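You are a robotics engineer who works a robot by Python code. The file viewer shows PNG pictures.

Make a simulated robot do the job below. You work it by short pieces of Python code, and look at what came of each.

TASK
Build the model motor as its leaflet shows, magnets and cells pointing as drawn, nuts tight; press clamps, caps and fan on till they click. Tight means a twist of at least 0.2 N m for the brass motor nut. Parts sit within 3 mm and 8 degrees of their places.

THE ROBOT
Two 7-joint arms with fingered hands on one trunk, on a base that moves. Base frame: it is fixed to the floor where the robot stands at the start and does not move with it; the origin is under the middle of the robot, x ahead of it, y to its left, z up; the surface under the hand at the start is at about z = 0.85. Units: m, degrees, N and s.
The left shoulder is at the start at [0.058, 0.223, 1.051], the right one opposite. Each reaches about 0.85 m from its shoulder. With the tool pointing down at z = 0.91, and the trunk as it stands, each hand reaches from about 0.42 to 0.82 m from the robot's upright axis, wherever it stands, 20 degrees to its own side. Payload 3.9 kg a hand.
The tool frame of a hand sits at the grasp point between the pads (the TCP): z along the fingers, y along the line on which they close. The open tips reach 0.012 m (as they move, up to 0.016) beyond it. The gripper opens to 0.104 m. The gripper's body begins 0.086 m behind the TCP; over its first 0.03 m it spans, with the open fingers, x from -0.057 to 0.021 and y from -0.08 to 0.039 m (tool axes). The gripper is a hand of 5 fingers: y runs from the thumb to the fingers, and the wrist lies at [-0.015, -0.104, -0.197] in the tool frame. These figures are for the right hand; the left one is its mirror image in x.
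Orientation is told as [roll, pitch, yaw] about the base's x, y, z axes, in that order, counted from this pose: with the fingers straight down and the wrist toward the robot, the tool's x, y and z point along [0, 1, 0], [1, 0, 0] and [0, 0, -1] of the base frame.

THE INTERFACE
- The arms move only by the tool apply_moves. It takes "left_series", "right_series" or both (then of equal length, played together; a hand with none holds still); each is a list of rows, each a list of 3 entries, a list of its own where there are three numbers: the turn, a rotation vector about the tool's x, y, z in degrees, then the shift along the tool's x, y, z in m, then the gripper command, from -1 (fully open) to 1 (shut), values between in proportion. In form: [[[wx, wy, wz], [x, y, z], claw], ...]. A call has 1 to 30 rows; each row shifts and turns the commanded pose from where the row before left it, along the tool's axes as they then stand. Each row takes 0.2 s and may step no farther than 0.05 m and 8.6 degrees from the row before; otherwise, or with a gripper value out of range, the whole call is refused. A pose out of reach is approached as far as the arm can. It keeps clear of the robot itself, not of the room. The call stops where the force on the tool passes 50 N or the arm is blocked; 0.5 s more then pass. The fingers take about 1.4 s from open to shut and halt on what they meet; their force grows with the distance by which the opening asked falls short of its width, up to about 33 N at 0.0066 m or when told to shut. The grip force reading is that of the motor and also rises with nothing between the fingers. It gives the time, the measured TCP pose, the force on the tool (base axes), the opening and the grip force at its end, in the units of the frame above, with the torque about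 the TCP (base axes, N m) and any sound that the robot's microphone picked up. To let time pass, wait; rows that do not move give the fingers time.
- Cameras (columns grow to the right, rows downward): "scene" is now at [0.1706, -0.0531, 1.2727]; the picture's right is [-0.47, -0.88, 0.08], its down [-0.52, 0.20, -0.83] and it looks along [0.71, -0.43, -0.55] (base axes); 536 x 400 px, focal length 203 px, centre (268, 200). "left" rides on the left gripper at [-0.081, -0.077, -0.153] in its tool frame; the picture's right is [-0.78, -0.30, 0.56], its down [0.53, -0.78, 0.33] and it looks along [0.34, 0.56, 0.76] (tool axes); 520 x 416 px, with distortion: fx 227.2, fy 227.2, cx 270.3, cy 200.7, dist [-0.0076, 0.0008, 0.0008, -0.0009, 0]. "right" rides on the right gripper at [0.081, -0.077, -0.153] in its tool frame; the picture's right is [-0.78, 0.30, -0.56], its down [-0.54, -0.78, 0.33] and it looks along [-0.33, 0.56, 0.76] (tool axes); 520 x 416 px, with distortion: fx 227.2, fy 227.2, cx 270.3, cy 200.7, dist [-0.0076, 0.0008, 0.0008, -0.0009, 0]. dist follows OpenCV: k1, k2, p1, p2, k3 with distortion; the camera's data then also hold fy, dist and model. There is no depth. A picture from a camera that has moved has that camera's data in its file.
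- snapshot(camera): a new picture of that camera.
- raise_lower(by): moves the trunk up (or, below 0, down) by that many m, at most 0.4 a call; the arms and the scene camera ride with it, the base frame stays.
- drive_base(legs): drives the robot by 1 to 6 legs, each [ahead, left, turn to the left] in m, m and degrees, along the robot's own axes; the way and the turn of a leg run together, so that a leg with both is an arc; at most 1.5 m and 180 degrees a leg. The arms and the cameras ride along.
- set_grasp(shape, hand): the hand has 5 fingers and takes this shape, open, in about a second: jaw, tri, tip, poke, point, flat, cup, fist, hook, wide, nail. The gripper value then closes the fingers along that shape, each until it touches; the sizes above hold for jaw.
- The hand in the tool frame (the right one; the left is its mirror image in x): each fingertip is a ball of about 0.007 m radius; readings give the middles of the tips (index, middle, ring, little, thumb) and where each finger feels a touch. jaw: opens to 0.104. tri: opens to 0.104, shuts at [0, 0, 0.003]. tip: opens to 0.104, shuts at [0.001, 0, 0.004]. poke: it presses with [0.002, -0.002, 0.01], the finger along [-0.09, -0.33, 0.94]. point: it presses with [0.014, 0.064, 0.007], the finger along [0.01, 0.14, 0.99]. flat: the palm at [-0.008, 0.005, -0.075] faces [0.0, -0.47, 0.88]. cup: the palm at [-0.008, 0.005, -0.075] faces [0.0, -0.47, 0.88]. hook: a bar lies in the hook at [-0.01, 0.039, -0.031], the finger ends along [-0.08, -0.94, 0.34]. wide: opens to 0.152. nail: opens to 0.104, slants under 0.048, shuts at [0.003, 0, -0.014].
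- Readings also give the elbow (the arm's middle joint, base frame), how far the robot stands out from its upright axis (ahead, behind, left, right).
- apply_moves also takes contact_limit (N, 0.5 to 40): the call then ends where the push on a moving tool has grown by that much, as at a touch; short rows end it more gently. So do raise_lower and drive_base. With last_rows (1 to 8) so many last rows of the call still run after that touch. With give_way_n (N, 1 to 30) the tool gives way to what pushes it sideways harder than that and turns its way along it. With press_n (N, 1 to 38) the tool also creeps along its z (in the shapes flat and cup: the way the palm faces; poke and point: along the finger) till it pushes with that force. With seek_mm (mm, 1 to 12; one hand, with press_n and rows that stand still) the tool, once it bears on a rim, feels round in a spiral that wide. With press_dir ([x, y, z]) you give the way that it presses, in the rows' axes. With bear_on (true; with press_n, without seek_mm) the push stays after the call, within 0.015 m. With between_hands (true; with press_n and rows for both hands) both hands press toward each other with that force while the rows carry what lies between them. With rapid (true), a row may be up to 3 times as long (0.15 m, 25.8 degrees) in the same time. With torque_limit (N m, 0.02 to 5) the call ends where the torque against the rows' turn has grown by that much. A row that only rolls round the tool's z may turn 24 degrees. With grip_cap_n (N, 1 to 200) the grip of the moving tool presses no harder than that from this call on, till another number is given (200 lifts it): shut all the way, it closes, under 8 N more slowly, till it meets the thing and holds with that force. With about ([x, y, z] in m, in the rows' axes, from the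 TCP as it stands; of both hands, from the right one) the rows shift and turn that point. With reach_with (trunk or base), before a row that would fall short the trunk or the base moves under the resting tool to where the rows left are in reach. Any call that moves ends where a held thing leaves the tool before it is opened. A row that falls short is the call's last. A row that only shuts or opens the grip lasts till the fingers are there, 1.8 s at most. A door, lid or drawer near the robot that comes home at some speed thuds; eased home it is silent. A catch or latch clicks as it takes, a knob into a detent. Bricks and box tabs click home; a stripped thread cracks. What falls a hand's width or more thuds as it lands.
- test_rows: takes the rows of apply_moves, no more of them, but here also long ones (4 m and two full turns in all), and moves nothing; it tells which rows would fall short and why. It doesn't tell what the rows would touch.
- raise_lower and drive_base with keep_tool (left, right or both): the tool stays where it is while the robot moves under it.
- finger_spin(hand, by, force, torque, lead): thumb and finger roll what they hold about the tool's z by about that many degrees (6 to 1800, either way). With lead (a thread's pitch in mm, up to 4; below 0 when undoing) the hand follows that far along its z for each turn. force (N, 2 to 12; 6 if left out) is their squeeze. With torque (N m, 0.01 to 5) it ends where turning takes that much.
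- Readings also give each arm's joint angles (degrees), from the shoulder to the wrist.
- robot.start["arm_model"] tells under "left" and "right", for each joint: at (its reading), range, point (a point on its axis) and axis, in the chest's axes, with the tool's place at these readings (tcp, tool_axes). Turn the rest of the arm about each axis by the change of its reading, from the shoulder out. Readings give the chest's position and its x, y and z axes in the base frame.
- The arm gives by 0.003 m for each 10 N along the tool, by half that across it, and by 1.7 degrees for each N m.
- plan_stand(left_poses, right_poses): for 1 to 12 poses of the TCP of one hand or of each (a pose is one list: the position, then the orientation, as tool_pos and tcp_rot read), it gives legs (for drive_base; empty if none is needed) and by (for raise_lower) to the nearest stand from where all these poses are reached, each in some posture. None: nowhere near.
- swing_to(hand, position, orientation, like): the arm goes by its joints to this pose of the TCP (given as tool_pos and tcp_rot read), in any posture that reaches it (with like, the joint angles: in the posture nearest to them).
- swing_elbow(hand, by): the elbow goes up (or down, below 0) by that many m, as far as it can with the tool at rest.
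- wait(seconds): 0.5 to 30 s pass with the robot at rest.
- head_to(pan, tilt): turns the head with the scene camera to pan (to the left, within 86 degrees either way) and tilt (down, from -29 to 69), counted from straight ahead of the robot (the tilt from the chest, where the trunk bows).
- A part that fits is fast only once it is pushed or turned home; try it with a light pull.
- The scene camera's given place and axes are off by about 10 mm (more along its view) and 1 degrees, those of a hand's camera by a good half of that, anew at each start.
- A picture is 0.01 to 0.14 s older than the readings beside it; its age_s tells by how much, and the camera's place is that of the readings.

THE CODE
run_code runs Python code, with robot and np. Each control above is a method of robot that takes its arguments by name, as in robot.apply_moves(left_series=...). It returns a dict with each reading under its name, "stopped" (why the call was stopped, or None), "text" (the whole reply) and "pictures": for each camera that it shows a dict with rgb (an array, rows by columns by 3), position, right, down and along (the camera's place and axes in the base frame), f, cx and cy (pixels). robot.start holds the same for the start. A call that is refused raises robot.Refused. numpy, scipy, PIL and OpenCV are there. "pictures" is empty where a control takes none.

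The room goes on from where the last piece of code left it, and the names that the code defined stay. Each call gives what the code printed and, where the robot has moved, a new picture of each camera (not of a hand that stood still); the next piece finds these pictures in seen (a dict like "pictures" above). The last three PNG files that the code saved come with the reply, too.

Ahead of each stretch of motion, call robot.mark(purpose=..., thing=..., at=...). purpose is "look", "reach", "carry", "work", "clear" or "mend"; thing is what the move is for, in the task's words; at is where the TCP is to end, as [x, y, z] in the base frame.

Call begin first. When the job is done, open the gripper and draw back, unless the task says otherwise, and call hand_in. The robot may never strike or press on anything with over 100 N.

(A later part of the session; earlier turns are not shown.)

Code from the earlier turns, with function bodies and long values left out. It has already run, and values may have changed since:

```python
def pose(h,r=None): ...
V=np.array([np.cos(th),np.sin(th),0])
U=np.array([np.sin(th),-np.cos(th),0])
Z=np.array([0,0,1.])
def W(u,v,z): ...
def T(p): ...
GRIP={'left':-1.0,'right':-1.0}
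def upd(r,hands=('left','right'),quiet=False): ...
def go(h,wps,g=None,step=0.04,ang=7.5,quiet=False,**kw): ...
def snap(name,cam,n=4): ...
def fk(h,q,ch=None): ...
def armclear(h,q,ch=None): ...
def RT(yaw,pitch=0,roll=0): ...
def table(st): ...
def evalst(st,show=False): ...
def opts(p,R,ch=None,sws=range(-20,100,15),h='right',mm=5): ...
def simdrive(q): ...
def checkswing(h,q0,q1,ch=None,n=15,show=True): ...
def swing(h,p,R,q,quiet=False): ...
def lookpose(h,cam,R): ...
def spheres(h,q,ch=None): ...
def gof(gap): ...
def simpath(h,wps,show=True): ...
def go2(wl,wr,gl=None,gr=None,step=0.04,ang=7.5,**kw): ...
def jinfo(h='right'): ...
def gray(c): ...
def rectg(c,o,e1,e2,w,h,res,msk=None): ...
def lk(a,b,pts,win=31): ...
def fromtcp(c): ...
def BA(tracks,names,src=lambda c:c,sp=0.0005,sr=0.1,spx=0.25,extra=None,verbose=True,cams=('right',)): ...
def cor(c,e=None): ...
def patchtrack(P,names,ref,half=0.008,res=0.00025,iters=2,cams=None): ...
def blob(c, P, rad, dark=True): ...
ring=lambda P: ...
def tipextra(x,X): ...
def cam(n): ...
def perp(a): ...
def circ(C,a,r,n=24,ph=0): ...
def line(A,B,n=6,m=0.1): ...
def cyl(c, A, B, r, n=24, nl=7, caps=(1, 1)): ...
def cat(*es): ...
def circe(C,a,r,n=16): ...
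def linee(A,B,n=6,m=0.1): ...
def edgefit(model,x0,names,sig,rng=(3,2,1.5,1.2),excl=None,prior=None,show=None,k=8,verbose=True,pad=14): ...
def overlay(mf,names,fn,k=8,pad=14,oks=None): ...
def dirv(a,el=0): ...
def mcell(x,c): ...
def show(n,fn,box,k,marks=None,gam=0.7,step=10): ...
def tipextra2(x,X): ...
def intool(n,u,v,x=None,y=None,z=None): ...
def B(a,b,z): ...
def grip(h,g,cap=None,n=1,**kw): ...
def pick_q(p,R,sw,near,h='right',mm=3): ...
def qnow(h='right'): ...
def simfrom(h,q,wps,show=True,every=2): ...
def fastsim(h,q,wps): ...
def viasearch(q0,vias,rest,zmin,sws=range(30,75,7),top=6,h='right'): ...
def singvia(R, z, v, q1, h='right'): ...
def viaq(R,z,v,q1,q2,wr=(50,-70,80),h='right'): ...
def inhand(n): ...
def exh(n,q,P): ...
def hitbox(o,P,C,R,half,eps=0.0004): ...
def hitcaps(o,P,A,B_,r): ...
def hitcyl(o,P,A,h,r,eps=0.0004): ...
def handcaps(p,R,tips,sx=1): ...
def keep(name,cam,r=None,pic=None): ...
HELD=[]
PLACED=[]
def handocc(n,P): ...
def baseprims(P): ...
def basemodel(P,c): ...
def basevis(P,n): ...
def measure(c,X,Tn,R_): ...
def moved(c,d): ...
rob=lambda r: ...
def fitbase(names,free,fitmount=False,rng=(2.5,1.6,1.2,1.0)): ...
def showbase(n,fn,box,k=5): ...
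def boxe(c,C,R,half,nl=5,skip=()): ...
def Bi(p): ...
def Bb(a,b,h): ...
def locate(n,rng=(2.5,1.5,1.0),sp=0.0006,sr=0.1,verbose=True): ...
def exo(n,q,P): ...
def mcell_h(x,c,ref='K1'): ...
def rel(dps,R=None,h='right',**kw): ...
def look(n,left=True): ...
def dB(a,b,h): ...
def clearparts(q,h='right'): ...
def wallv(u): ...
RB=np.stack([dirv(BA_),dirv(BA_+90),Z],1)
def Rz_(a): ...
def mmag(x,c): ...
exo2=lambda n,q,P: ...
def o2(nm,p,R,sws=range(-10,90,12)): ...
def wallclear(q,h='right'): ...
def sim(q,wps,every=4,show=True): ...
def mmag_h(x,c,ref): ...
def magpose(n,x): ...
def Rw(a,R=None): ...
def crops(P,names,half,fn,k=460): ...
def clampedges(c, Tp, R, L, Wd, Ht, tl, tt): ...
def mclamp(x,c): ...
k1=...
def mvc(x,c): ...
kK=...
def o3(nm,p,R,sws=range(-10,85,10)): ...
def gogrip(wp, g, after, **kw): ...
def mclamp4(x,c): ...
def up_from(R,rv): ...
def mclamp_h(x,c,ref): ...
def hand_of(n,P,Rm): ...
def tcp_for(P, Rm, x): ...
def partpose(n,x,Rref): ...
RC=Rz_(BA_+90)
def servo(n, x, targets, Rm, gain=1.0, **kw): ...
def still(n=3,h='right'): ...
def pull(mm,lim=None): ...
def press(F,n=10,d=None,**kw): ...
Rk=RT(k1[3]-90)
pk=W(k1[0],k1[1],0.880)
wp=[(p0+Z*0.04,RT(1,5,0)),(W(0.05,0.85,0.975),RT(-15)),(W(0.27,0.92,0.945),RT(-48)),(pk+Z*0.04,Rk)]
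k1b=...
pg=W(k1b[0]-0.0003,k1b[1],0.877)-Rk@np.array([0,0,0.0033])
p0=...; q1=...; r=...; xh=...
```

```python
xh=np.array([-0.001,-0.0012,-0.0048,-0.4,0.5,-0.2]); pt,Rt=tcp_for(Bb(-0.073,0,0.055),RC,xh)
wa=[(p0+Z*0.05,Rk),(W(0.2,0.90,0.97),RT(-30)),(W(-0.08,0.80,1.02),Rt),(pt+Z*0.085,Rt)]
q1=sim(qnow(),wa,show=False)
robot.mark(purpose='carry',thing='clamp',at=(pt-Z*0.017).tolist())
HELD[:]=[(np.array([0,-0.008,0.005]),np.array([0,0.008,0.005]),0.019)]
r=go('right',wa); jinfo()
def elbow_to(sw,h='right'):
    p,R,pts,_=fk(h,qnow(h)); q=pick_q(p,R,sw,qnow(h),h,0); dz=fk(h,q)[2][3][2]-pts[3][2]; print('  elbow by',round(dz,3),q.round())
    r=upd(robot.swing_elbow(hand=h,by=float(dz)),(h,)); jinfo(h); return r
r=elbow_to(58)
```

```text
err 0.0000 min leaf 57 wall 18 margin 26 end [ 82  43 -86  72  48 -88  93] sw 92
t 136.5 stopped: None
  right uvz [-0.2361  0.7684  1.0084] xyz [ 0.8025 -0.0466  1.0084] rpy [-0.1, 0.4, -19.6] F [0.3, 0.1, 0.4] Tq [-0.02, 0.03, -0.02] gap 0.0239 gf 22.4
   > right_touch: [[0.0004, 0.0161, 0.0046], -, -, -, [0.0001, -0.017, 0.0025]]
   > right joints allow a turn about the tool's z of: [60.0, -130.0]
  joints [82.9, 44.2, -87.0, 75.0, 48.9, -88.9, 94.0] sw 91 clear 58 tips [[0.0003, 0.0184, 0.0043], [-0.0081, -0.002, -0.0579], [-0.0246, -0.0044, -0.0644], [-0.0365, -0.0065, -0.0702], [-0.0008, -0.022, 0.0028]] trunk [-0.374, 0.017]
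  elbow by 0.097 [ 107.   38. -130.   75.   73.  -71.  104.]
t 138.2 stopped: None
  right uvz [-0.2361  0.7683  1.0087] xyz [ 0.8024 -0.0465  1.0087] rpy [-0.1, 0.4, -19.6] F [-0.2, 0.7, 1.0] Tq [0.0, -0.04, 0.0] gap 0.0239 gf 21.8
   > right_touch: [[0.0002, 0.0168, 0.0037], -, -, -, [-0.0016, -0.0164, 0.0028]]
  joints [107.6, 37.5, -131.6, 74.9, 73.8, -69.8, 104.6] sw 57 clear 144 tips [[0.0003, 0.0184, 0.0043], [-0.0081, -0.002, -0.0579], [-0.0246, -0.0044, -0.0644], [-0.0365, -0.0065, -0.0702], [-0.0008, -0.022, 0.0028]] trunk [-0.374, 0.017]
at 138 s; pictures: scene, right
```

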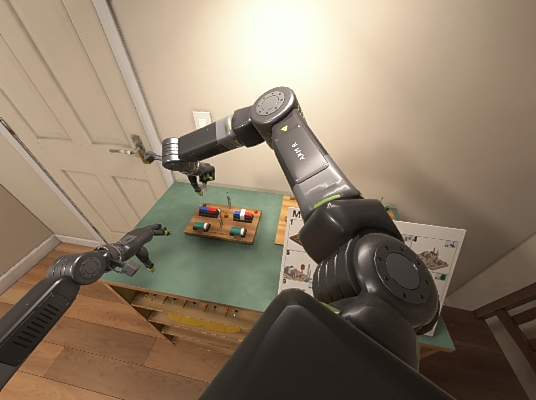

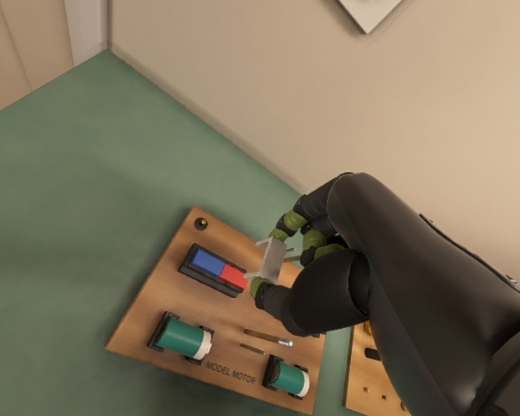

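```python
r=go('right',[(pt,Rt)],step=0.03); jinfo(); look('K19')
xh=edgefit(lambda x,c:mclamp_h(x,c,'K19'),xh,['K19','K19l'],[.002,.002,.002,3,4,3],excl=exo,show='a.png',pad=20); C,Rm=partpose('K19',xh,RC)
```

```text
t 139.6 stopped: None
  right uvz [-0.2336  0.7741  0.9229] xyz [ 0.807  -0.0509  0.9229] rpy [-0.8, 0.5, -19.5] F [-0.5, 0.3, -0.4] Tq [-0.01, -0.02, 0.02] gap 0.0239 gf 22.5
   > right_touch: [[0.0013, 0.0157, 0.0041], -, -, -, [-0.0003, -0.0166, 0.0034]]
   > right joints allow a turn about the tool's z of: [50.0, -60.0]
  joints [92.2, 38.0, -121.2, 69.0, 63.4, -68.6, 106.0] sw 63 clear 87 tips [[0.0003, 0.0184, 0.0043], [-0.0081, -0.002, -0.0579], [-0.0246, -0.0044, -0.0644], [-0.0365, -0.0065, -0.0702], [-0.0008, -0.022, 0.0028]] trunk [-0.374, 0.017]
  locate K19 rot [ 0.05  0.02 -0.01] shift mm [ 0.28 -0.14 -1.12] n 153 med|r| 0.23
  locate K19l rot [-0.05  0.01  0.07] shift mm [-0.25  1.    0.3 ] n 290 med|r| 0.21
fit [ 0.0005 -0.0026 -0.0071 -0.932   0.0554 -0.6267] +- [0.0004 0.0004 0.0006 1.1238 0.8551 0.6955] n [45, 15]
  part at [-71.8   0.6  56.2] mm, turned [ 0.4 -0.7  0.4]
at 140 s; pictures: scene, right, a.png
```

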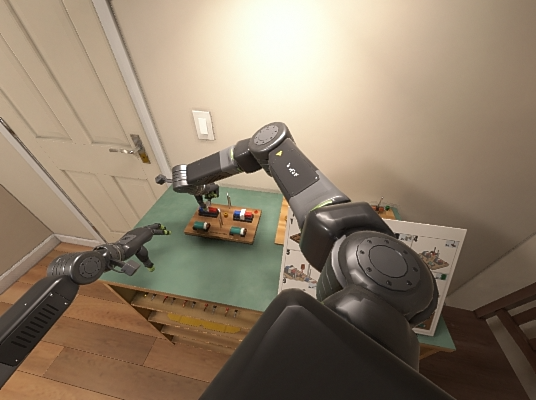

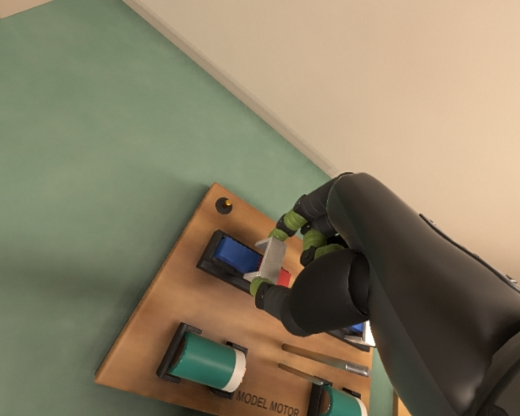

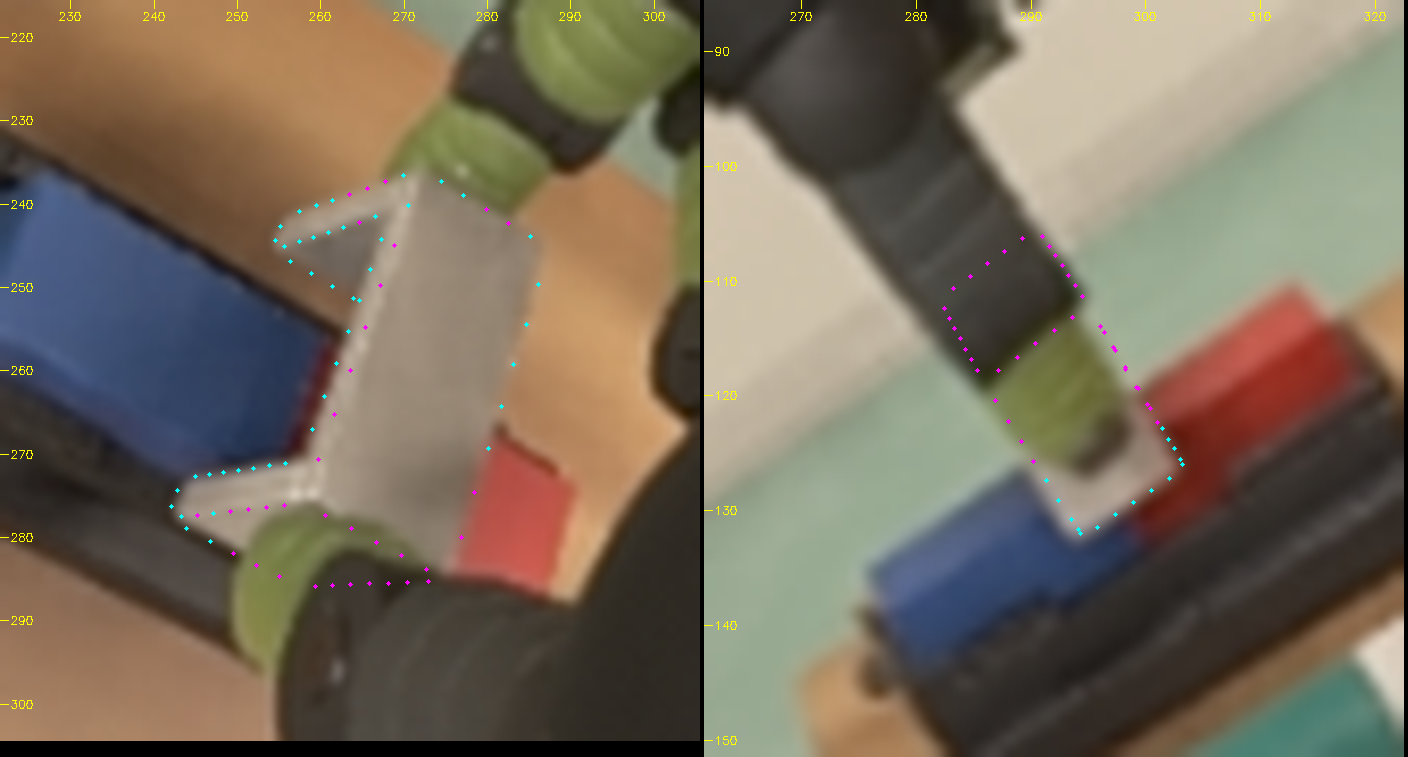

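```python
xh[:3]=[0.0002,-0.0022,-0.0063]
r=servo('K19',xh,[Bb(-0.073,0,0.052),Bb(-0.073,0,0.036)],RC,0.7,step=0.004,ang=2,contact_limit=4); jinfo(); look('K20')
xh=edgefit(lambda x,c:mclamp_h(x,c,'K20'),xh,['K20','K20l'],[.002,.002,.002,3,4,3],excl=exo,show='a.png',pad=20); C,Rm=partpose('K20',xh,RC)
```

```text
t 141.4 stopped: stopped in row 6 (right hand): the force on the tool changed by as much as was asked; the commanded pose now lies on the row's line, as far along as the tool got
  right uvz [-0.2378  0.7726  0.9133] xyz [ 0.807  -0.0464  0.9133] rpy [-0.2, 0.7, -19.5] F [-0.4, 0.1, 1.1] Tq [-0.01, 0.01, 0.0] gap 0.0245 gf 22.1
   > right_touch: [[-0.0002, 0.0159, 0.0036], -, -, -, [0.0001, -0.0165, 0.0016]]
   > right joints allow a turn about the tool's z of: [50.0, -60.0]
   > stopped in row 6 (right hand): the force on the tool changed by as much as was asked; the commanded pose now lies on the row's line, as far along as the tool got
  joints [90.7, 37.5, -120.6, 68.0, 62.8, -67.6, 106.6] sw 64 clear 82 tips [[-0.0002, 0.0204, 0.0042], [-0.0081, -0.002, -0.0579], [-0.0246, -0.0044, -0.0644], [-0.0365, -0.0065, -0.0702], [-0.0003, -0.0211, 0.0023]] trunk [-0.372, 0.019]
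  locate K20 rot [ 0.    0.   -0.02] shift mm [-0.09  0.5  -1.  ] n 178 med|r| 0.22
  locate K20l rot [-0.07  0.02  0.05] shift mm [-0.2   1.01  0.28] n 287 med|r| 0.24
fit [-0.     -0.0011 -0.006   0.2638 -0.1096 -0.73  ] +- [0.0004 0.0005 0.0006 1.0806 0.8954 0.7014] n [46, 14]
  part at [-75.8   1.2  45.6] mm, turned [-1.  -0.3  0.5]
at 141 s; pictures: scene, right, a.png
```

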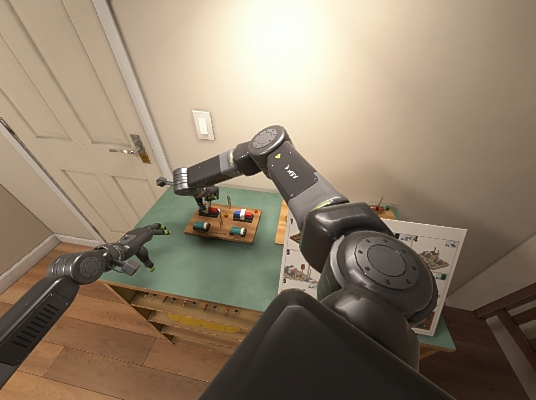

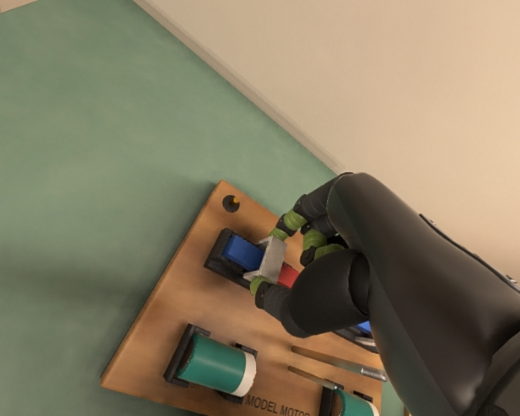

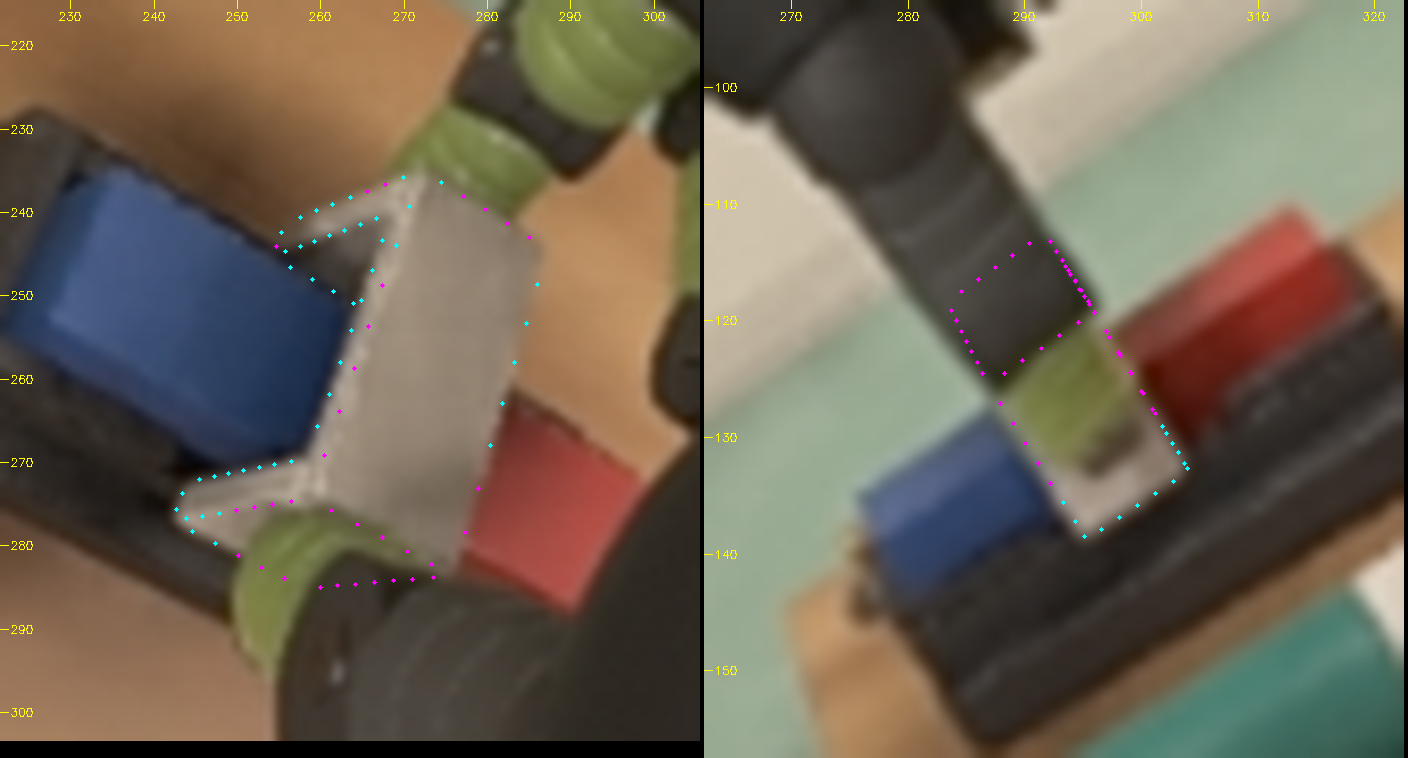

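```python
r=servo('K20',xh,[Bb(-0.0745,0.0005,0.049),Bb(-0.073,-0.0002,0.0475)],RC,0.7,step=0.002,ang=2); look('K21')
xh=edgefit(lambda x,c:mclamp_h(x,c,'K21'),xh,['K21','K21l'],[.002,.001,.001,3,4,3],excl=exo); C,Rm=partpose('K21',xh,RC)
```

```text
t 142.6 stopped: None
  right uvz [-0.2346  0.7701  0.9142] xyz [ 0.8036 -0.0486  0.9142] rpy [-0.1, -0.3, -20.0] F [-0.2, -0.1, -0.2] Tq [-0.03, 0.0, 0.01] gap 0.0243 gf 21.7
   > right_touch: [[0.0001, 0.0155, 0.0039], -, -, -, [-0.0003, -0.017, 0.0021]]
   > right joints allow a turn about the tool's z of: [50.0, -60.0]
  locate K21 rot [-0.02  0.04  0.01] shift mm [ 0.12  1.02 -0.38] n 191 med|r| 0.26
  locate K21l rot [-0.08  0.02  0.03] shift mm [-0.06  0.94  0.37] n 291 med|r| 0.24
fit [ 0.0001 -0.0012 -0.006  -0.2838 -0.5263 -0.8985] +- [0.0003 0.0004 0.0005 1.2896 0.9136 0.7193] n [45, 14]
  part at [-72.5  -1.   47.1] mm, turned [ 0.5 -0.7  0.2]
at 143 s; pictures: scene
```

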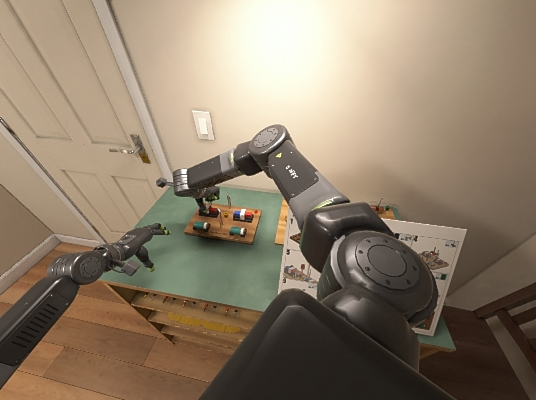

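```python
r=rel([dB(-0.2,0.5,-1),dB(-0.2,0.5,-14)],step=0.003,contact_limit=6); look('K22')
xh=edgefit(lambda x,c:mclamp_h(x,c,'K22'),xh,['K22','K22l'],[.002,.001,.001,3,4,3],excl=exo); C,Rm=partpose('K22',xh,RC)
```

```text
t 144.7 stopped: stopped in row 7 (right hand): the force on the tool changed by as much as was asked; the commanded pose now lies on the row's line, as far along as the tool got
  right uvz [-0.2343  0.7715  0.9051] xyz [ 0.8048 -0.0493  0.9051] rpy [-0.1, -0.3, -20.0] F [-1.4, 0.5, 2.5] Tq [0.02, -0.08, 0.02] gap 0.0247 gf 22.2
   > right_touch: [[0.0002, 0.0164, 0.0037], -, -, -, [0.0004, -0.0166, 0.0019]]
   > right joints allow a turn about the tool's z of: [50.0, -60.0]
   > heard: snap
   > stopped in row 7 (right hand): the force on the tool changed by as much as was asked; the commanded pose now lies on the row's line, as far along as the tool got
  locate K22 rot [-0.02  0.03  0.01] shift mm [-0.76  0.32 -0.78] n 179 med|r| 0.26
  locate K22l rot [-0.09  0.01  0.02] shift mm [0.03 1.02 0.44] n 285 med|r| 0.26
fit [ 0.0003 -0.0015 -0.0065 -0.0024 -0.4953 -0.3152] +- [0.0004 0.0005 0.0006 1.2441 1.0569 0.8525] n [41, 13]
  part at [-73.3  -0.6  38.1] mm, turned [ 0.3 -0.6 -0.4]
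at 145 s; pictures: scene, right
```

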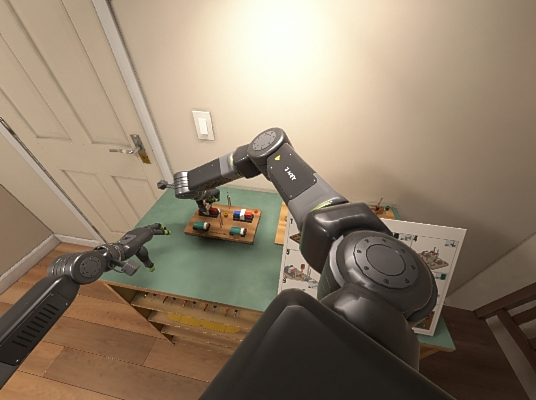

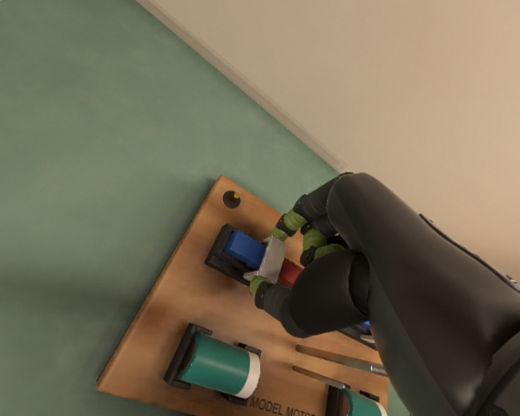

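```python
robot.mark(purpose='work',thing='clamp',at=pose('right')[0].tolist())
r=press(18,7); r=press(1,5); r=press(4,7,Z); look('K23')
xh=edgefit(lambda x,c:mclamp_h(x,c,'K23'),xh,['K23','K23l'],[.002,.001,.002,3,4,3],excl=exo,show='a.png',pad=20); C,Rm=partpose('K23',xh,RC)
```

```text
t 146.4 stopped: None
  right uvz [-0.2343  0.7722  0.9033] xyz [ 0.8054 -0.0496  0.9033] rpy [0.3, -0.4, -20.1] F [-3.0, -0.7, 17.0] Tq [-0.01, 0.02, 0.01] gap 0.0252 gf 22.1
   > left_mean force: [0.11, -0.06, -0.03]
   > right_mean force: [-2.52, -0.87, 14.57]
   > right_touch: [[0.0002, 0.0156, 0.0044], -, -, -, [-0.0016, -0.0172, 0.0015]]
   > right joints allow a turn about the tool's z of: [50.0, -60.0]
t 147.6 stopped: None
  right uvz [-0.234   0.773   0.9048] xyz [ 0.8061 -0.0501  0.9048] rpy [-0.2, -0.1, -20.0] F [-0.8, 1.3, 0.1] Tq [0.0, -0.03, 0.01] gap 0.0253 gf 22.3
   > left_mean force: [0.3, -0.01, -0.23]
   > right_mean force: [-1.44, -0.01, 6.32]
   > right_touch: [[-0.0002, 0.016, 0.0044], -, -, -, [0.0002, -0.0166, 0.0018]]
   > right joints allow a turn about the tool's z of: [50.0, -60.0]
t 149.6 stopped: None
  right uvz [-0.2342  0.7733  0.9052] xyz [ 0.8064 -0.05    0.9052] rpy [-0.2, -0.1, -20.0] F [-0.5, 0.3, -3.4] Tq [0.0, -0.05, -0.02] gap 0.0245 gf 21.7
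   > left_mean force: [-0.08, -0.05, 0.09]
   > right_mean force: [-0.57, 1.24, -4.44]
   > right_touch: [[0.0002, 0.0146, 0.0044], -, -, -, [0.0003, -0.0172, 0.0016]]
   > right joints allow a turn about the tool's z of: [50.0, -60.0]
  locate K23 rot [-0.   -0.02 -0.09] shift mm [-0.89 -0.85 -0.45] n 178 med|r| 0.25
  locate K23l rot [-0.11  0.02 -0.05] shift mm [0.1  0.65 0.65] n 280 med|r| 0.24
fit [ 0.0003 -0.002  -0.0061 -0.2385 -0.6293 -0.3833] +- [0.0004 0.0005 0.0006 1.4217 1.0336 0.809 ] n [41, 14]
  part at [-73.3  -0.5  38.1] mm, turned [ 0.4 -0.8 -0.4]
at 150 s; pictures: scene, a.png
```

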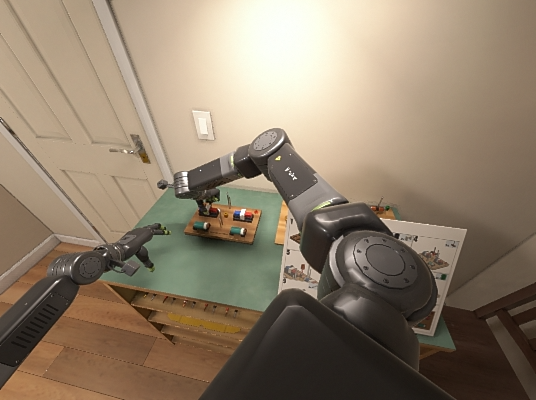

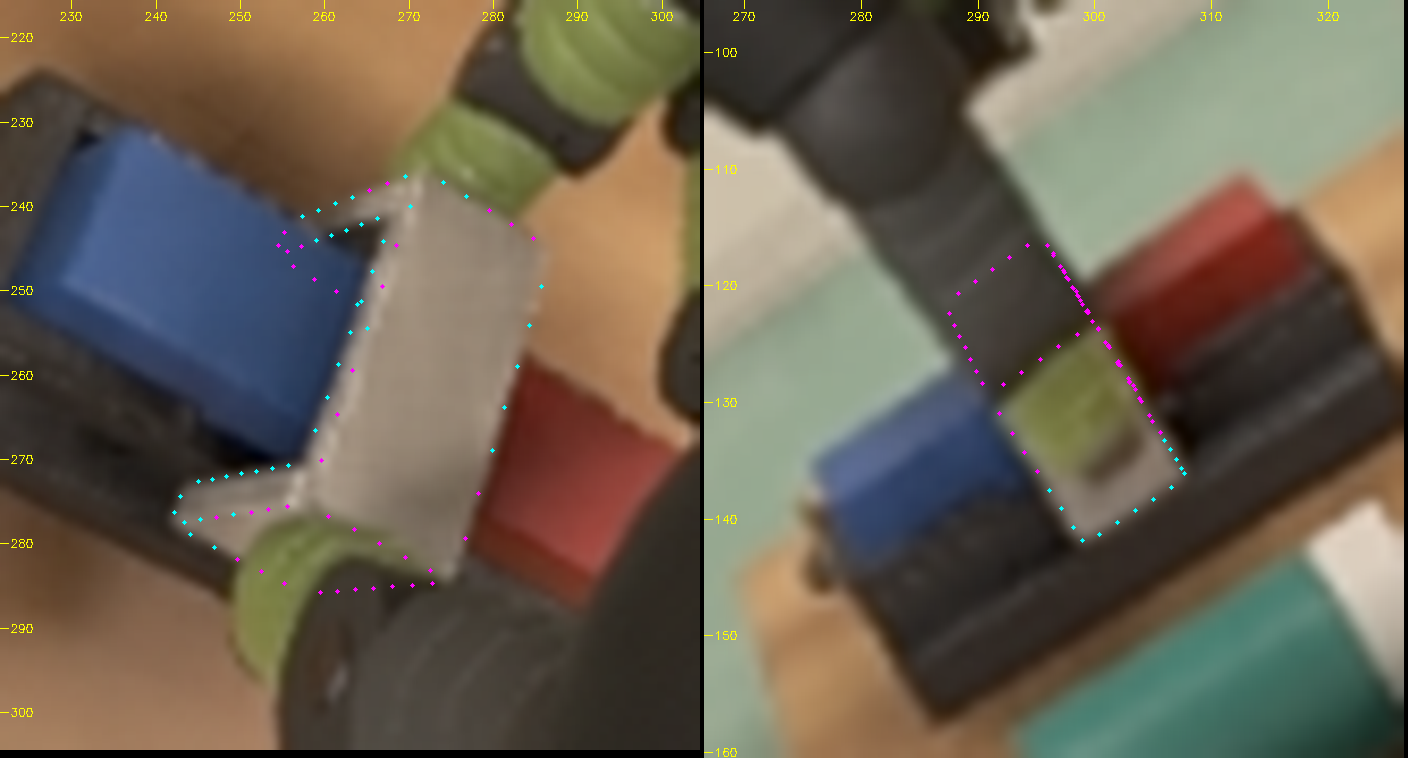

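```python
robot.mark(purpose='clear',thing='clamp',at=(pose('right')[0]+Z*0.08).tolist())
r=grip('right',gof(0.044)); HELD[:]=[]; PLACED.append(('box',Bb(-0.073,0,0.025),RB,np.array([0.008,0.0165,0.013])))
def mrotor(x,c):
    A=W(x[0],x[1],x[2]); a=dirv(x[3]); C=W(x[0],x[1],x[4])
    return cat(cyl(c,C+Z*0.009,A,x[5],n=8,nl=12,caps=(0,1)),cyl(c,C-a*0.024,C-a*0.007,x[6],nl=5,caps=(0,0)),cyl(c,C+a*0.007,C+a*0.024,x[6],nl=5,caps=(0,0)))
crops(W(0.452,0.93,0.9),['P1','G11','G12','H1','C1','P2'],0.055,'b.png')
ro=edgefit(mrotor,[0.452,0.93,0.949,0,0.885,0.002,0.009],['P1','G11','G12','H1'],[.003,.003,.004,5,.004,.001,.002],rng=(4,3,2,1.5,1.2),excl=exo2,show='a.png',pad=12)
p0=pose('right')[0]; Rk=RT(-10,0,-8); pk=W(kK[0],kK[1],0.8685)-Rk@np.array([0,0,0.0033])
wp=[(p0+Z*0.09,RT(0)),(W(-0.08,0.81,1.01),RT(0)),(W(0.1,0.87,0.98),RT(-5,0,-3)),(W(0.32,0.925,0.94),Rk),(pk+Z*0.035,Rk)]
q1=sim(qnow(),wp+[(pk,Rk)],every=5)
Rt=RT(70,0,-8)
q2=sim(q1,[(pk+Z*0.04-U*0.003,Rk),(W(0.2,0.90,0.97),RT(5,0,-8)),(W(-0.08,0.83,1.01),RT(45,0,-8)),(Bb(-0.10,0.046,0.12),Rt),(Bb(-0.115,0.046,0.08),Rt),(Bb(-0.115,0.046,0.013),Rt)],every=5)
```

```text
t 151.1 stopped: None
  right uvz [-0.235   0.7717  0.9069] xyz [ 0.8052 -0.0487  0.9069] rpy [-0.2, 0.0, -20.0] F [0.6, 1.3, 0.7] Tq [0.01, -0.01, -0.01] gap 0.0445 gf 0.1
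   > left_mean force: [-0.01, 0.12, -0.1]
   > right_mean force: [-0.08, 0.44, -0.94]
   > right joints allow a turn about the tool's z of: [50.0, -60.0]
  tips [[0.0006, 0.0293, 0.0043], [-0.0079, -0.0039, -0.0483], [-0.0246, -0.0065, -0.0562], [-0.0368, -0.0078, -0.0646], [-0.0001, -0.0302, 0.0031]]
fit [ 0.4502  0.9302  0.9489 -0.2498  0.8853  0.0031  0.0082] +- [0.0003 0.0001 0.0003 0.4819 0.0006 0.0001 0.0001] n [44, 47, 49, 48]
   [-0.235  0.771  0.98 ] yaw    0 [  97   41 -118   73   64  -74  104] sw 67 leaf 105 wall 170
   [-0.11   0.803  1.008] yaw    0 [ 107   64 -122   95   58  -77  102] sw 73 leaf 108 wall 140
   [0.028 0.846 0.992] yaw   -3 [ 111   86 -125  103   50  -76   91] sw 80 leaf 86 wall 98
   [0.167 0.887 0.968] yaw   -7 [ 112  105 -123  100   45  -71   75] sw 86 leaf 52 wall 59
   [0.306 0.922 0.942] yaw  -10 [ 109  115 -120   88   46  -61   59] sw 86 leaf 29 wall 25
   [0.383 0.944 0.872] yaw  -10 [ 114  114 -135   69   51  -42   53] sw 76 leaf 5 wall 4
   err 0.0000 min leaf 5 wall 4 margin 12 end [ 114  114 -135   69   51  -42   53] sw 76
   [0.322 0.93  0.93 ] yaw   -5 [ 108  116 -121   84   48  -54   52] sw 84 leaf 27 wall 17
   [0.184 0.896 0.972] yaw    7 [ 109  108 -118   99   47  -63   57] sw 87 leaf 49 wall 52
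   [0.042 0.86  0.993] yaw   28 [ 109   94 -120  102   51  -60   54] sw 83 leaf 76 wall 94
   [-0.101  0.828  1.008] yaw   48 [ 107   74 -121   94   61  -51   46] sw 77 leaf 103 wall 118
   [-0.248  0.817  0.994] yaw   68 [  98   51 -117   67   85  -38   16] sw 69 leaf 103 wall 126
   [-0.278  0.816  0.886] yaw   70 [  82   40 -114   49   93  -27    6] sw 65 leaf 46 wall 127
   err 0.0001 min leaf 11 wall 4 margin 17 end [  82   40 -114   49   93  -27    6] sw 65
at 151 s; pictures: scene, right, b.png, a.png
```

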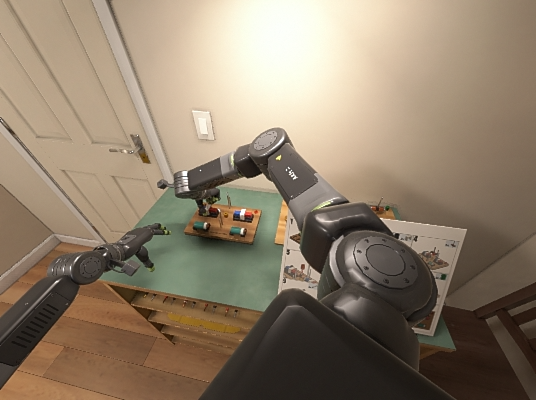

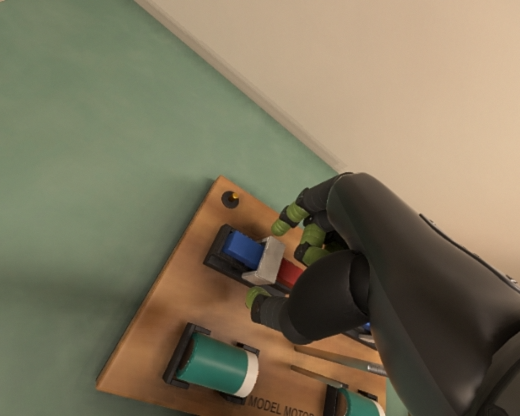

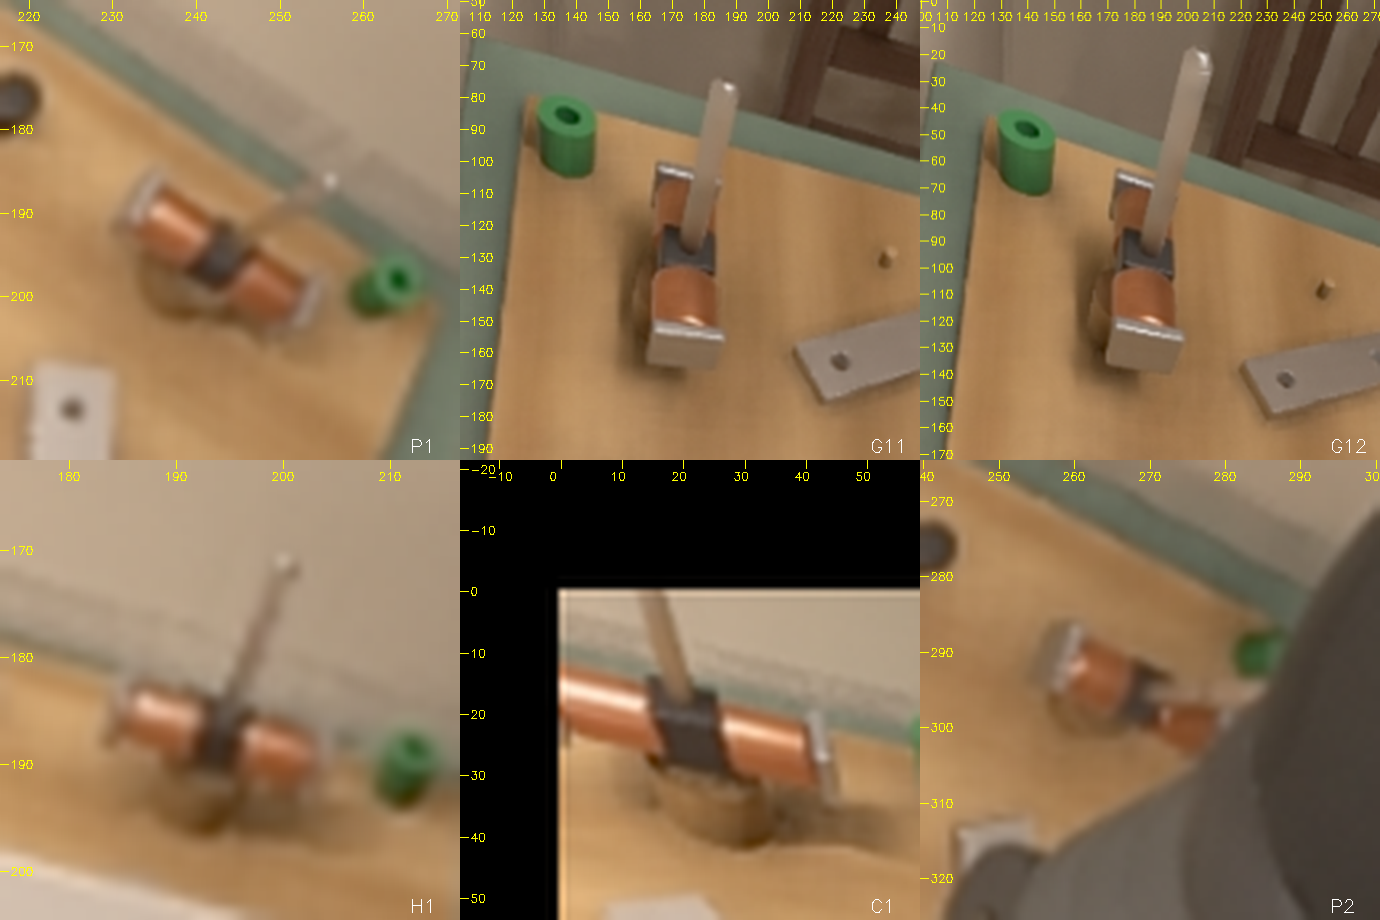

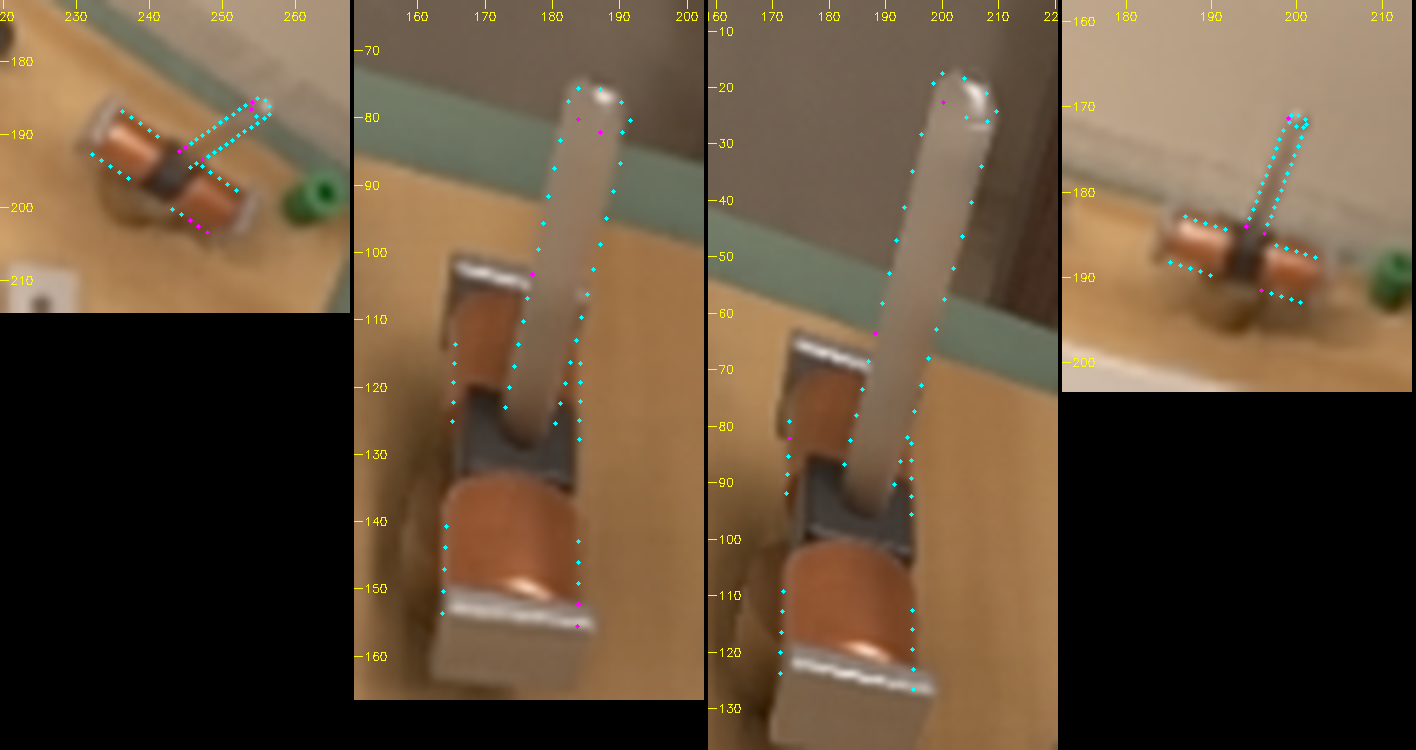

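```python
import inspect
print(T(pose('right')[0]), qnow(), GRIP)
```

```text
[-0.235   0.7717  0.9069] [  89.5   37.8 -119.8   68.7   60.7  -68.3  108.3] {'left': -1.0, 'right': 0.15384615384615385}
at 151 s; pictures: none, as the robot has not moved
```

```python
p0,_=pose('right'); print(kK, T(kK) if len(np.atleast_1d(kK))==3 else '')
for yw,pt,rl in [(-10,0,-8),(-20,0,-8),(0,0,-8),(-30,0,-5)]:
    Rk=RT(yw,pt,rl); o3('yaw %d'%yw,W(.3834,.944,.872),Rk,range(20,75,10))
Rk=RT(-10,0,-8)
q=sim(qnow(),[(p0+Z*.09,RT(0)),(W(-.08,.81,1.01),RT(0)),(W(.1,.87,.98),RT(-5,0,-3)),(W(.28,.915,.96),Rk)],3)
pk=W(.3834,.944,.8718)
for sw in (55,45):
    q2=pick_q(W(.28,.915,.96),Rk,sw,q,'right',0); print(q2.round())
    q3=sim(q2,[(pk+Z*.035,Rk),(pk,Rk)],3)
    q4=sim(q3,[(pk+Z*.05,Rk),(W(.3,.93,.97),RT(0,0,-5)),(W(.1,.88,1.0),RT(30,0,-5)),(W(-.15,.85,1.01),RT(60,0,-8)),(Bb(-.115,.046,.11),RT(70,0,-8)),(Bb(-.115,.046,.013),RT(70,0,-8))],5)
```

```text
[0.3834 0.944  0.8728 0.0152 0.0072] 
yaw -10
     sw  20 leaf  +89 wall   +3 [5, 101, -76, 69] [-117, 14, -90]  [63, -14, 90]
     sw  30 leaf  +78 wall   +3 [34, 101, -96, 69] [-116, 19, -99]  [64, -19, 81]
     sw  40 leaf  +66 wall   +3 [61, 102, -114, 69] [-118, 24, -106]  [62, -24, 74]
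     sw  50 leaf  +52 wall   +3 [82, 105, -126, 69] [-120, 30, -113]  [60, -30, 67]
     sw  60 leaf  +37 wall   +3 [97, 108, -132, 69] [-123, 35, -119]  [57, -35, 61]
     sw  70 leaf  +17 wall   +3 [108, 112, -134, 69] [-127, 39, -124]  [53, -39, 56]
yaw -20
     sw  20 leaf  +92 wall   +4 [-7, 101, -64, 69] [-110, 21, -87]  [70, -21, 93]
     sw  30 leaf  +83 wall   +4 [24, 99, -86, 69] [-113, 26, -93]  [67, -26, 87]
     sw  40 leaf  +71 wall   +4 [56, 100, -109, 69] [-117, 32, -98]  [63, -32, 82]
     sw  50 leaf  +57 wall   +4 [81, 103, -125, 69] [-121, 37, -103]  [59, -37, 77]
     sw  60 leaf  +40 wall   +4 [98, 106, -133, 69] [-125, 42, -108]  [55, -42, 72]
     sw  70 leaf  +20 wall   +4 [111, 110, -137, 69] [-129, 46, -113]  [51, -46, 67]
yaw 0
     sw  20 leaf  +85 wall   +5 [15, 101, -86, 69] [-123, 6, -93]  [57, -6, 87]
     sw  30 leaf  +75 wall   +5 [43, 102, -105, 69] [-114, 12, -111]  [66, -12, 69]
     sw  40 leaf  +62 wall   +5 [66, 104, -119, 69] [-113, 17, -121]  [67, -17, 59]
     sw  50 leaf  +48 wall   +5 [83, 107, -127, 69] [-114, 22, -128]  [66, -22, 52]
     sw  60 leaf  +33 wall   +5 [97, 110, -132, 69] [-117, 28, -134]  [63, -28, 46]
     sw  70 leaf  +15 wall   +5 [107, 114, -133, 69] [-120, 33, -139]  [60, -33, 41]
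yaw -30
     sw  20 leaf  +94 wall   +6 [-12, 101, -59, 68] [-104, 25, -82]  [76, -25, 98]
     sw  30 leaf  +85 wall   +6 [18, 99, -80, 68] [-109, 30, -86]  [71, -30, 94]
     sw  40 leaf  +73 wall   +6 [53, 99, -106, 68] [-114, 36, -90]  [66, -36, 90]
     sw  50 leaf  +60 wall   +6 [81, 101, -125, 68] [-119, 41, -94]  [61, -41, 86]
     sw  60 leaf  +42 wall   +6 [99, 105, -134, 68] [-124, 46, -98]  [56, -46, 82]
     sw  70 leaf  +22 wall   +6 [112, 109, -138, 68] [-129, 50, -103]  [51, -50, 77]
   [-0.235  0.77   0.951] yaw    0 [  94   40 -119   72   63  -72  106] sw 66 leaf 94 wall 170
   [-0.196  0.781  1.   ] yaw    0 [ 101   48 -119   82   63  -76  104] sw 69 leaf 115 wall 160
   [-0.112  0.802  1.007] yaw    0 [ 107   63 -122   95   58  -77  102] sw 73 leaf 109 wall 140
   [-0.029  0.827  1.002] yaw   -1 [ 110   77 -124  101   53  -77   96] sw 77 leaf 92 wall 116
   [0.052 0.854 0.988] yaw   -4 [ 112   90 -125  103   49  -75   89] sw 81 leaf 82 wall 90
   [0.135 0.879 0.976] yaw   -6 [ 112  101 -123  101   46  -73   79] sw 85 leaf 59 wall 66
   [0.219 0.9   0.967] yaw   -8 [ 111  109 -120   97   45  -70   68] sw 88 leaf 43 wall 46
   [0.28  0.915 0.96 ] yaw  -10 [ 110  114 -118   91   45  -67   61] sw 88 leaf 35 wall 31
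   err 0.0001 min leaf 35 wall 31 margin 22 end [ 110  114 -118   91   45  -67   61] sw 88
[ 46. 109. -82.  91.  58. -47.  79.]
   [0.293 0.919 0.953] yaw  -10 [ 45 109 -84  90  58 -44  79] sw 53 leaf 101 wall 28
   [0.362 0.938 0.918] yaw  -10 [ 44 107 -94  78  63 -29  75] sw 42 leaf 92 wall 9
   [0.383 0.944 0.872] yaw  -10 [  42  101 -102   69   63  -21   79] sw 33 leaf 75 wall 4
   err 0.0002 min leaf 75 wall 4 margin 38 end [  42  101 -102   69   63  -21   79] sw 33
   [0.314 0.932 0.962] yaw   -2 [ 44 112 -87  85  67 -31  65] sw 49 leaf 110 wall 15
   [0.175 0.899 0.989] yaw   19 [ 45 109 -74  97  63 -37  56] sw 61 leaf 112 wall 53
   [0.033 0.872 1.003] yaw   38 [ 47  95 -61  98  63 -48  40] sw 78 leaf 99 wall 78
   [-0.113  0.854  1.009] yaw   56 [ 56  72 -55  85  61 -58  20] sw 98 leaf 37 wall 90
   [-0.253  0.823  0.988] yaw   68 [ 65  49 -58  64  59 -58   5] sw 109 leaf 8 wall 121
   [-0.278  0.816  0.886] yaw   70 [ 60  39 -59  49  59 -45  -2] sw 109 leaf -35 wall 127
   err 0.0001 min leaf -35 wall 4 margin 34 end [ 60  39 -59  49  59 -45  -2] sw 109
[ 26. 111. -71.  91.  60. -41.  85.]
   [0.293 0.919 0.953] yaw  -10 [ 26 111 -73  90  61 -38  85] sw 43 leaf 112 wall 28
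   [0.362 0.938 0.918] yaw  -10 [ 24 107 -83  78  65 -24  81] sw 32 leaf 103 wall 9
   [0.383 0.944 0.872] yaw  -10 [ 23 100 -88  69  64 -17  84] sw 26 leaf 82 wall 4
   err 0.0002 min leaf 82 wall 4 margin 36 end [ 23 100 -88  69  64 -17  84] sw 26
   [0.314 0.932 0.962] yaw   -2 [ 24 113 -77  85  69 -23  72] sw 37 leaf 122 wall 15
   [0.176 0.899 0.989] yaw   19 [ 24 112 -62  97  64 -30  62] sw 50 leaf 123 wall 53
   [0.033 0.872 1.003] yaw   38 [ 23  97 -39  98  64 -45  43] sw 74 leaf 111 wall 78
   [-0.113  0.854  1.009] yaw   56 [ 41  66 -32  85  54 -66  15] sw 110 leaf 1 wall 90
   [-0.253  0.823  0.988] yaw   68 [ 57  44 -39  64  49 -64  -1] sw 124 leaf -26 wall 121
   [-0.278  0.816  0.886] yaw   70 [ 54  35 -41  49  48 -50  -7] sw 125 leaf -45 wall 127
   err 0.0001 min leaf -48 wall 4 margin 33 end [ 54  35 -41  49  48 -50  -7] sw 125
at 151 s; pictures: none, as the robot has not moved
```

```python
for sw in (72,77):
    q2=pick_q(W(.28,.915,.96),Rk,sw,q,'right',0); print(q2.round())
    q3=sim(q2,[(pk+Z*.035,Rk),(pk,Rk)],30)
    q4=sim(q3,[(pk+Z*.05,Rk),(W(.3,.93,.97),RT(0,0,-5)),(W(.1,.88,1.0),RT(30,0,-5)),(W(-.15,.85,1.01),RT(60,0,-8)),(Bb(-.115,.046,.11),RT(70,0,-8)),(Bb(-.115,.046,.013),RT(70,0,-8))],5)
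o3('place',Bb(-.115,.046,.013),RT(70,0,-8),range(30,100,10))
```

```text
[  81.  110. -103.   91.   52.  -57.   70.]
   [0.383 0.944 0.872] yaw  -10 [  81  105 -126   69   60  -29   67] sw 50 leaf 53 wall 4
   err 0.0000 min leaf 53 wall 4 margin 21 end [  81  105 -126   69   60  -29   67] sw 50
   [0.314 0.932 0.962] yaw   -2 [  80  113 -104   85   61  -44   54] sw 70 leaf 77 wall 15
   [0.176 0.899 0.989] yaw   19 [ 81 108 -97  97  60 -48  47] sw 77 leaf 85 wall 53
   [0.033 0.872 1.003] yaw   38 [ 82  94 -93  98  62 -51  39] sw 82 leaf 86 wall 78
   [-0.113  0.854  1.009] yaw   56 [ 84  74 -91  85  67 -50  25] sw 86 leaf 75 wall 90
   [-0.253  0.823  0.988] yaw   68 [ 82  52 -91  64  74 -46  11] sw 87 leaf 60 wall 121
   [-0.278  0.816  0.886] yaw   70 [ 72  42 -91  49  77 -35   5] sw 83 leaf 13 wall 127
   err 0.0001 min leaf 13 wall 4 margin 25 end [ 72  42 -91  49  77 -35   5] sw 83
[  91.  111. -109.   91.   50.  -60.   68.]
   [0.383 0.944 0.872] yaw  -10 [  93  107 -131   69   58  -33   63] sw 57 leaf 41 wall 4
   err 0.0000 min leaf 41 wall 4 margin 16 end [  93  107 -131   69   58  -33   63] sw 57
   [0.314 0.932 0.962] yaw   -2 [  90  114 -108   85   58  -48   51] sw 76 leaf 64 wall 15
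   [0.176 0.899 0.989] yaw   19 [  90  109 -102   97   59  -51   45] sw 81 leaf 76 wall 53
   [0.033 0.872 1.003] yaw   38 [  90   94 -101   98   61  -51   38] sw 83 leaf 83 wall 78
   [-0.113  0.854  1.009] yaw   56 [  91   74 -100   85   68  -48   26] sw 83 leaf 84 wall 90
   [-0.253  0.823  0.988] yaw   68 [ 87  52 -99  64  78 -43  12] sw 81 leaf 72 wall 121
   [-0.278  0.816  0.886] yaw   70 [ 76  42 -99  49  82 -32   5] sw 77 leaf 24 wall 127
   err 0.0001 min leaf 24 wall 4 margin 21 end [ 76  42 -99  49  82 -32   5] sw 77
place
     sw  40 leaf  +83 wall +127 [91, 34, -143, 49] [123, -17, -3]
     sw  50 leaf  +68 wall +127 [88, 37, -132, 49] [109, -21, 3]
     sw  60 leaf  +53 wall +127 [84, 39, -120, 49] [97, -25, 5]
     sw  70 leaf  +37 wall +127 [79, 41, -108, 49] [88, -29, 6]
     sw  80 leaf  +19 wall +127 [74, 42, -95, 49] [80, -33, 5]
     sw  90 leaf   +0 wall +127 [69, 42, -82, 49] [72, -38, 3]
at 151 s; pictures: none, as the robot has not moved
```

```python
robot.mark(purpose='reach',thing='black cap',at=pk.tolist())
r=gogrip([(p0+Z*.09,RT(0)),(W(-.08,.81,1.01),RT(0)),(W(.1,.87,.98),RT(-5,0,-3)),(W(.28,.915,.96),Rk)],gof(.030),4); jinfo()
elbow_to(79)
go('right',[(pk+Z*.033-V*.002,Rk)],step=.03); jinfo()
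snap('K10','right'); print(r['right_fingertips'])
show('K10','a.png',(150,150,400,380),4)
```

```text
t 155.8 stopped: None
  right uvz [0.2812 0.916  0.9572] xyz [ 0.7605 -0.5828  0.9572] rpy [-7.8, 0.1, -30.4] F [-0.1, -1.3, 0.7] Tq [0.0, 0.02, -0.02] gap 0.0309 gf 0.1
   > right joints allow a turn about the tool's z of: [120.0, -100.0]
  joints [104.6, 112.9, -115.9, 92.4, 46.0, -64.8, 64.1] sw 85 clear 45 tips [[-0.001, 0.0212, 0.0042], [-0.0091, -0.0039, -0.0467], [-0.0255, -0.0076, -0.0547], [-0.0364, -0.0079, -0.0619], [-0.0003, -0.0225, 0.0026]] trunk [-0.372, 0.019]
  elbow by 0.021 [  95.  111. -111.   92.   48.  -62.   67.]
t 156.7 stopped: None
  right uvz [0.281  0.9157 0.9576] xyz [ 0.7603 -0.5826  0.9576] rpy [-7.8, 0.1, -30.4] F [0.3, 0.3, -0.3] Tq [0.02, -0.02, 0.01] gap 0.0309 gf 0.1
  joints [96.0, 111.7, -110.9, 92.6, 48.3, -62.5, 66.6] sw 80 clear 55 tips [[-0.001, 0.0212, 0.0042], [-0.0091, -0.0039, -0.0467], [-0.0255, -0.0076, -0.0547], [-0.0364, -0.0079, -0.0619], [-0.0003, -0.0225, 0.0026]] trunk [-0.372, 0.019]
t 158.4 stopped: None
  right uvz [0.3831 0.9413 0.906 ] xyz [ 0.7487 -0.6872  0.906 ] rpy [-7.8, 0.1, -30.4] F [-0.6, -0.1, -0.3] Tq [-0.03, 0.0, -0.01] gap 0.0309 gf 0.1
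   > right joints allow a turn about the tool's z of: [90.0, -20.0]
  joints [94.5, 113.4, -120.4, 75.8, 55.3, -42.4, 56.7] sw 69 clear 39 tips [[-0.001, 0.0212, 0.0042], [-0.0091, -0.0039, -0.0467], [-0.0255, -0.0076, -0.0547], [-0.0364, -0.0079, -0.0619], [-0.0003, -0.0225, 0.0026]] trunk [-0.372, 0.019]
[[-0.001, 0.0212, 0.0042], [-0.0091, -0.0039, -0.0467], [-0.0255, -0.0076, -0.0547], [-0.0364, -0.0079, -0.0619], [-0.0003, -0.0225, 0.0026]]
at 158 s; pictures: scene, right, a.png
```

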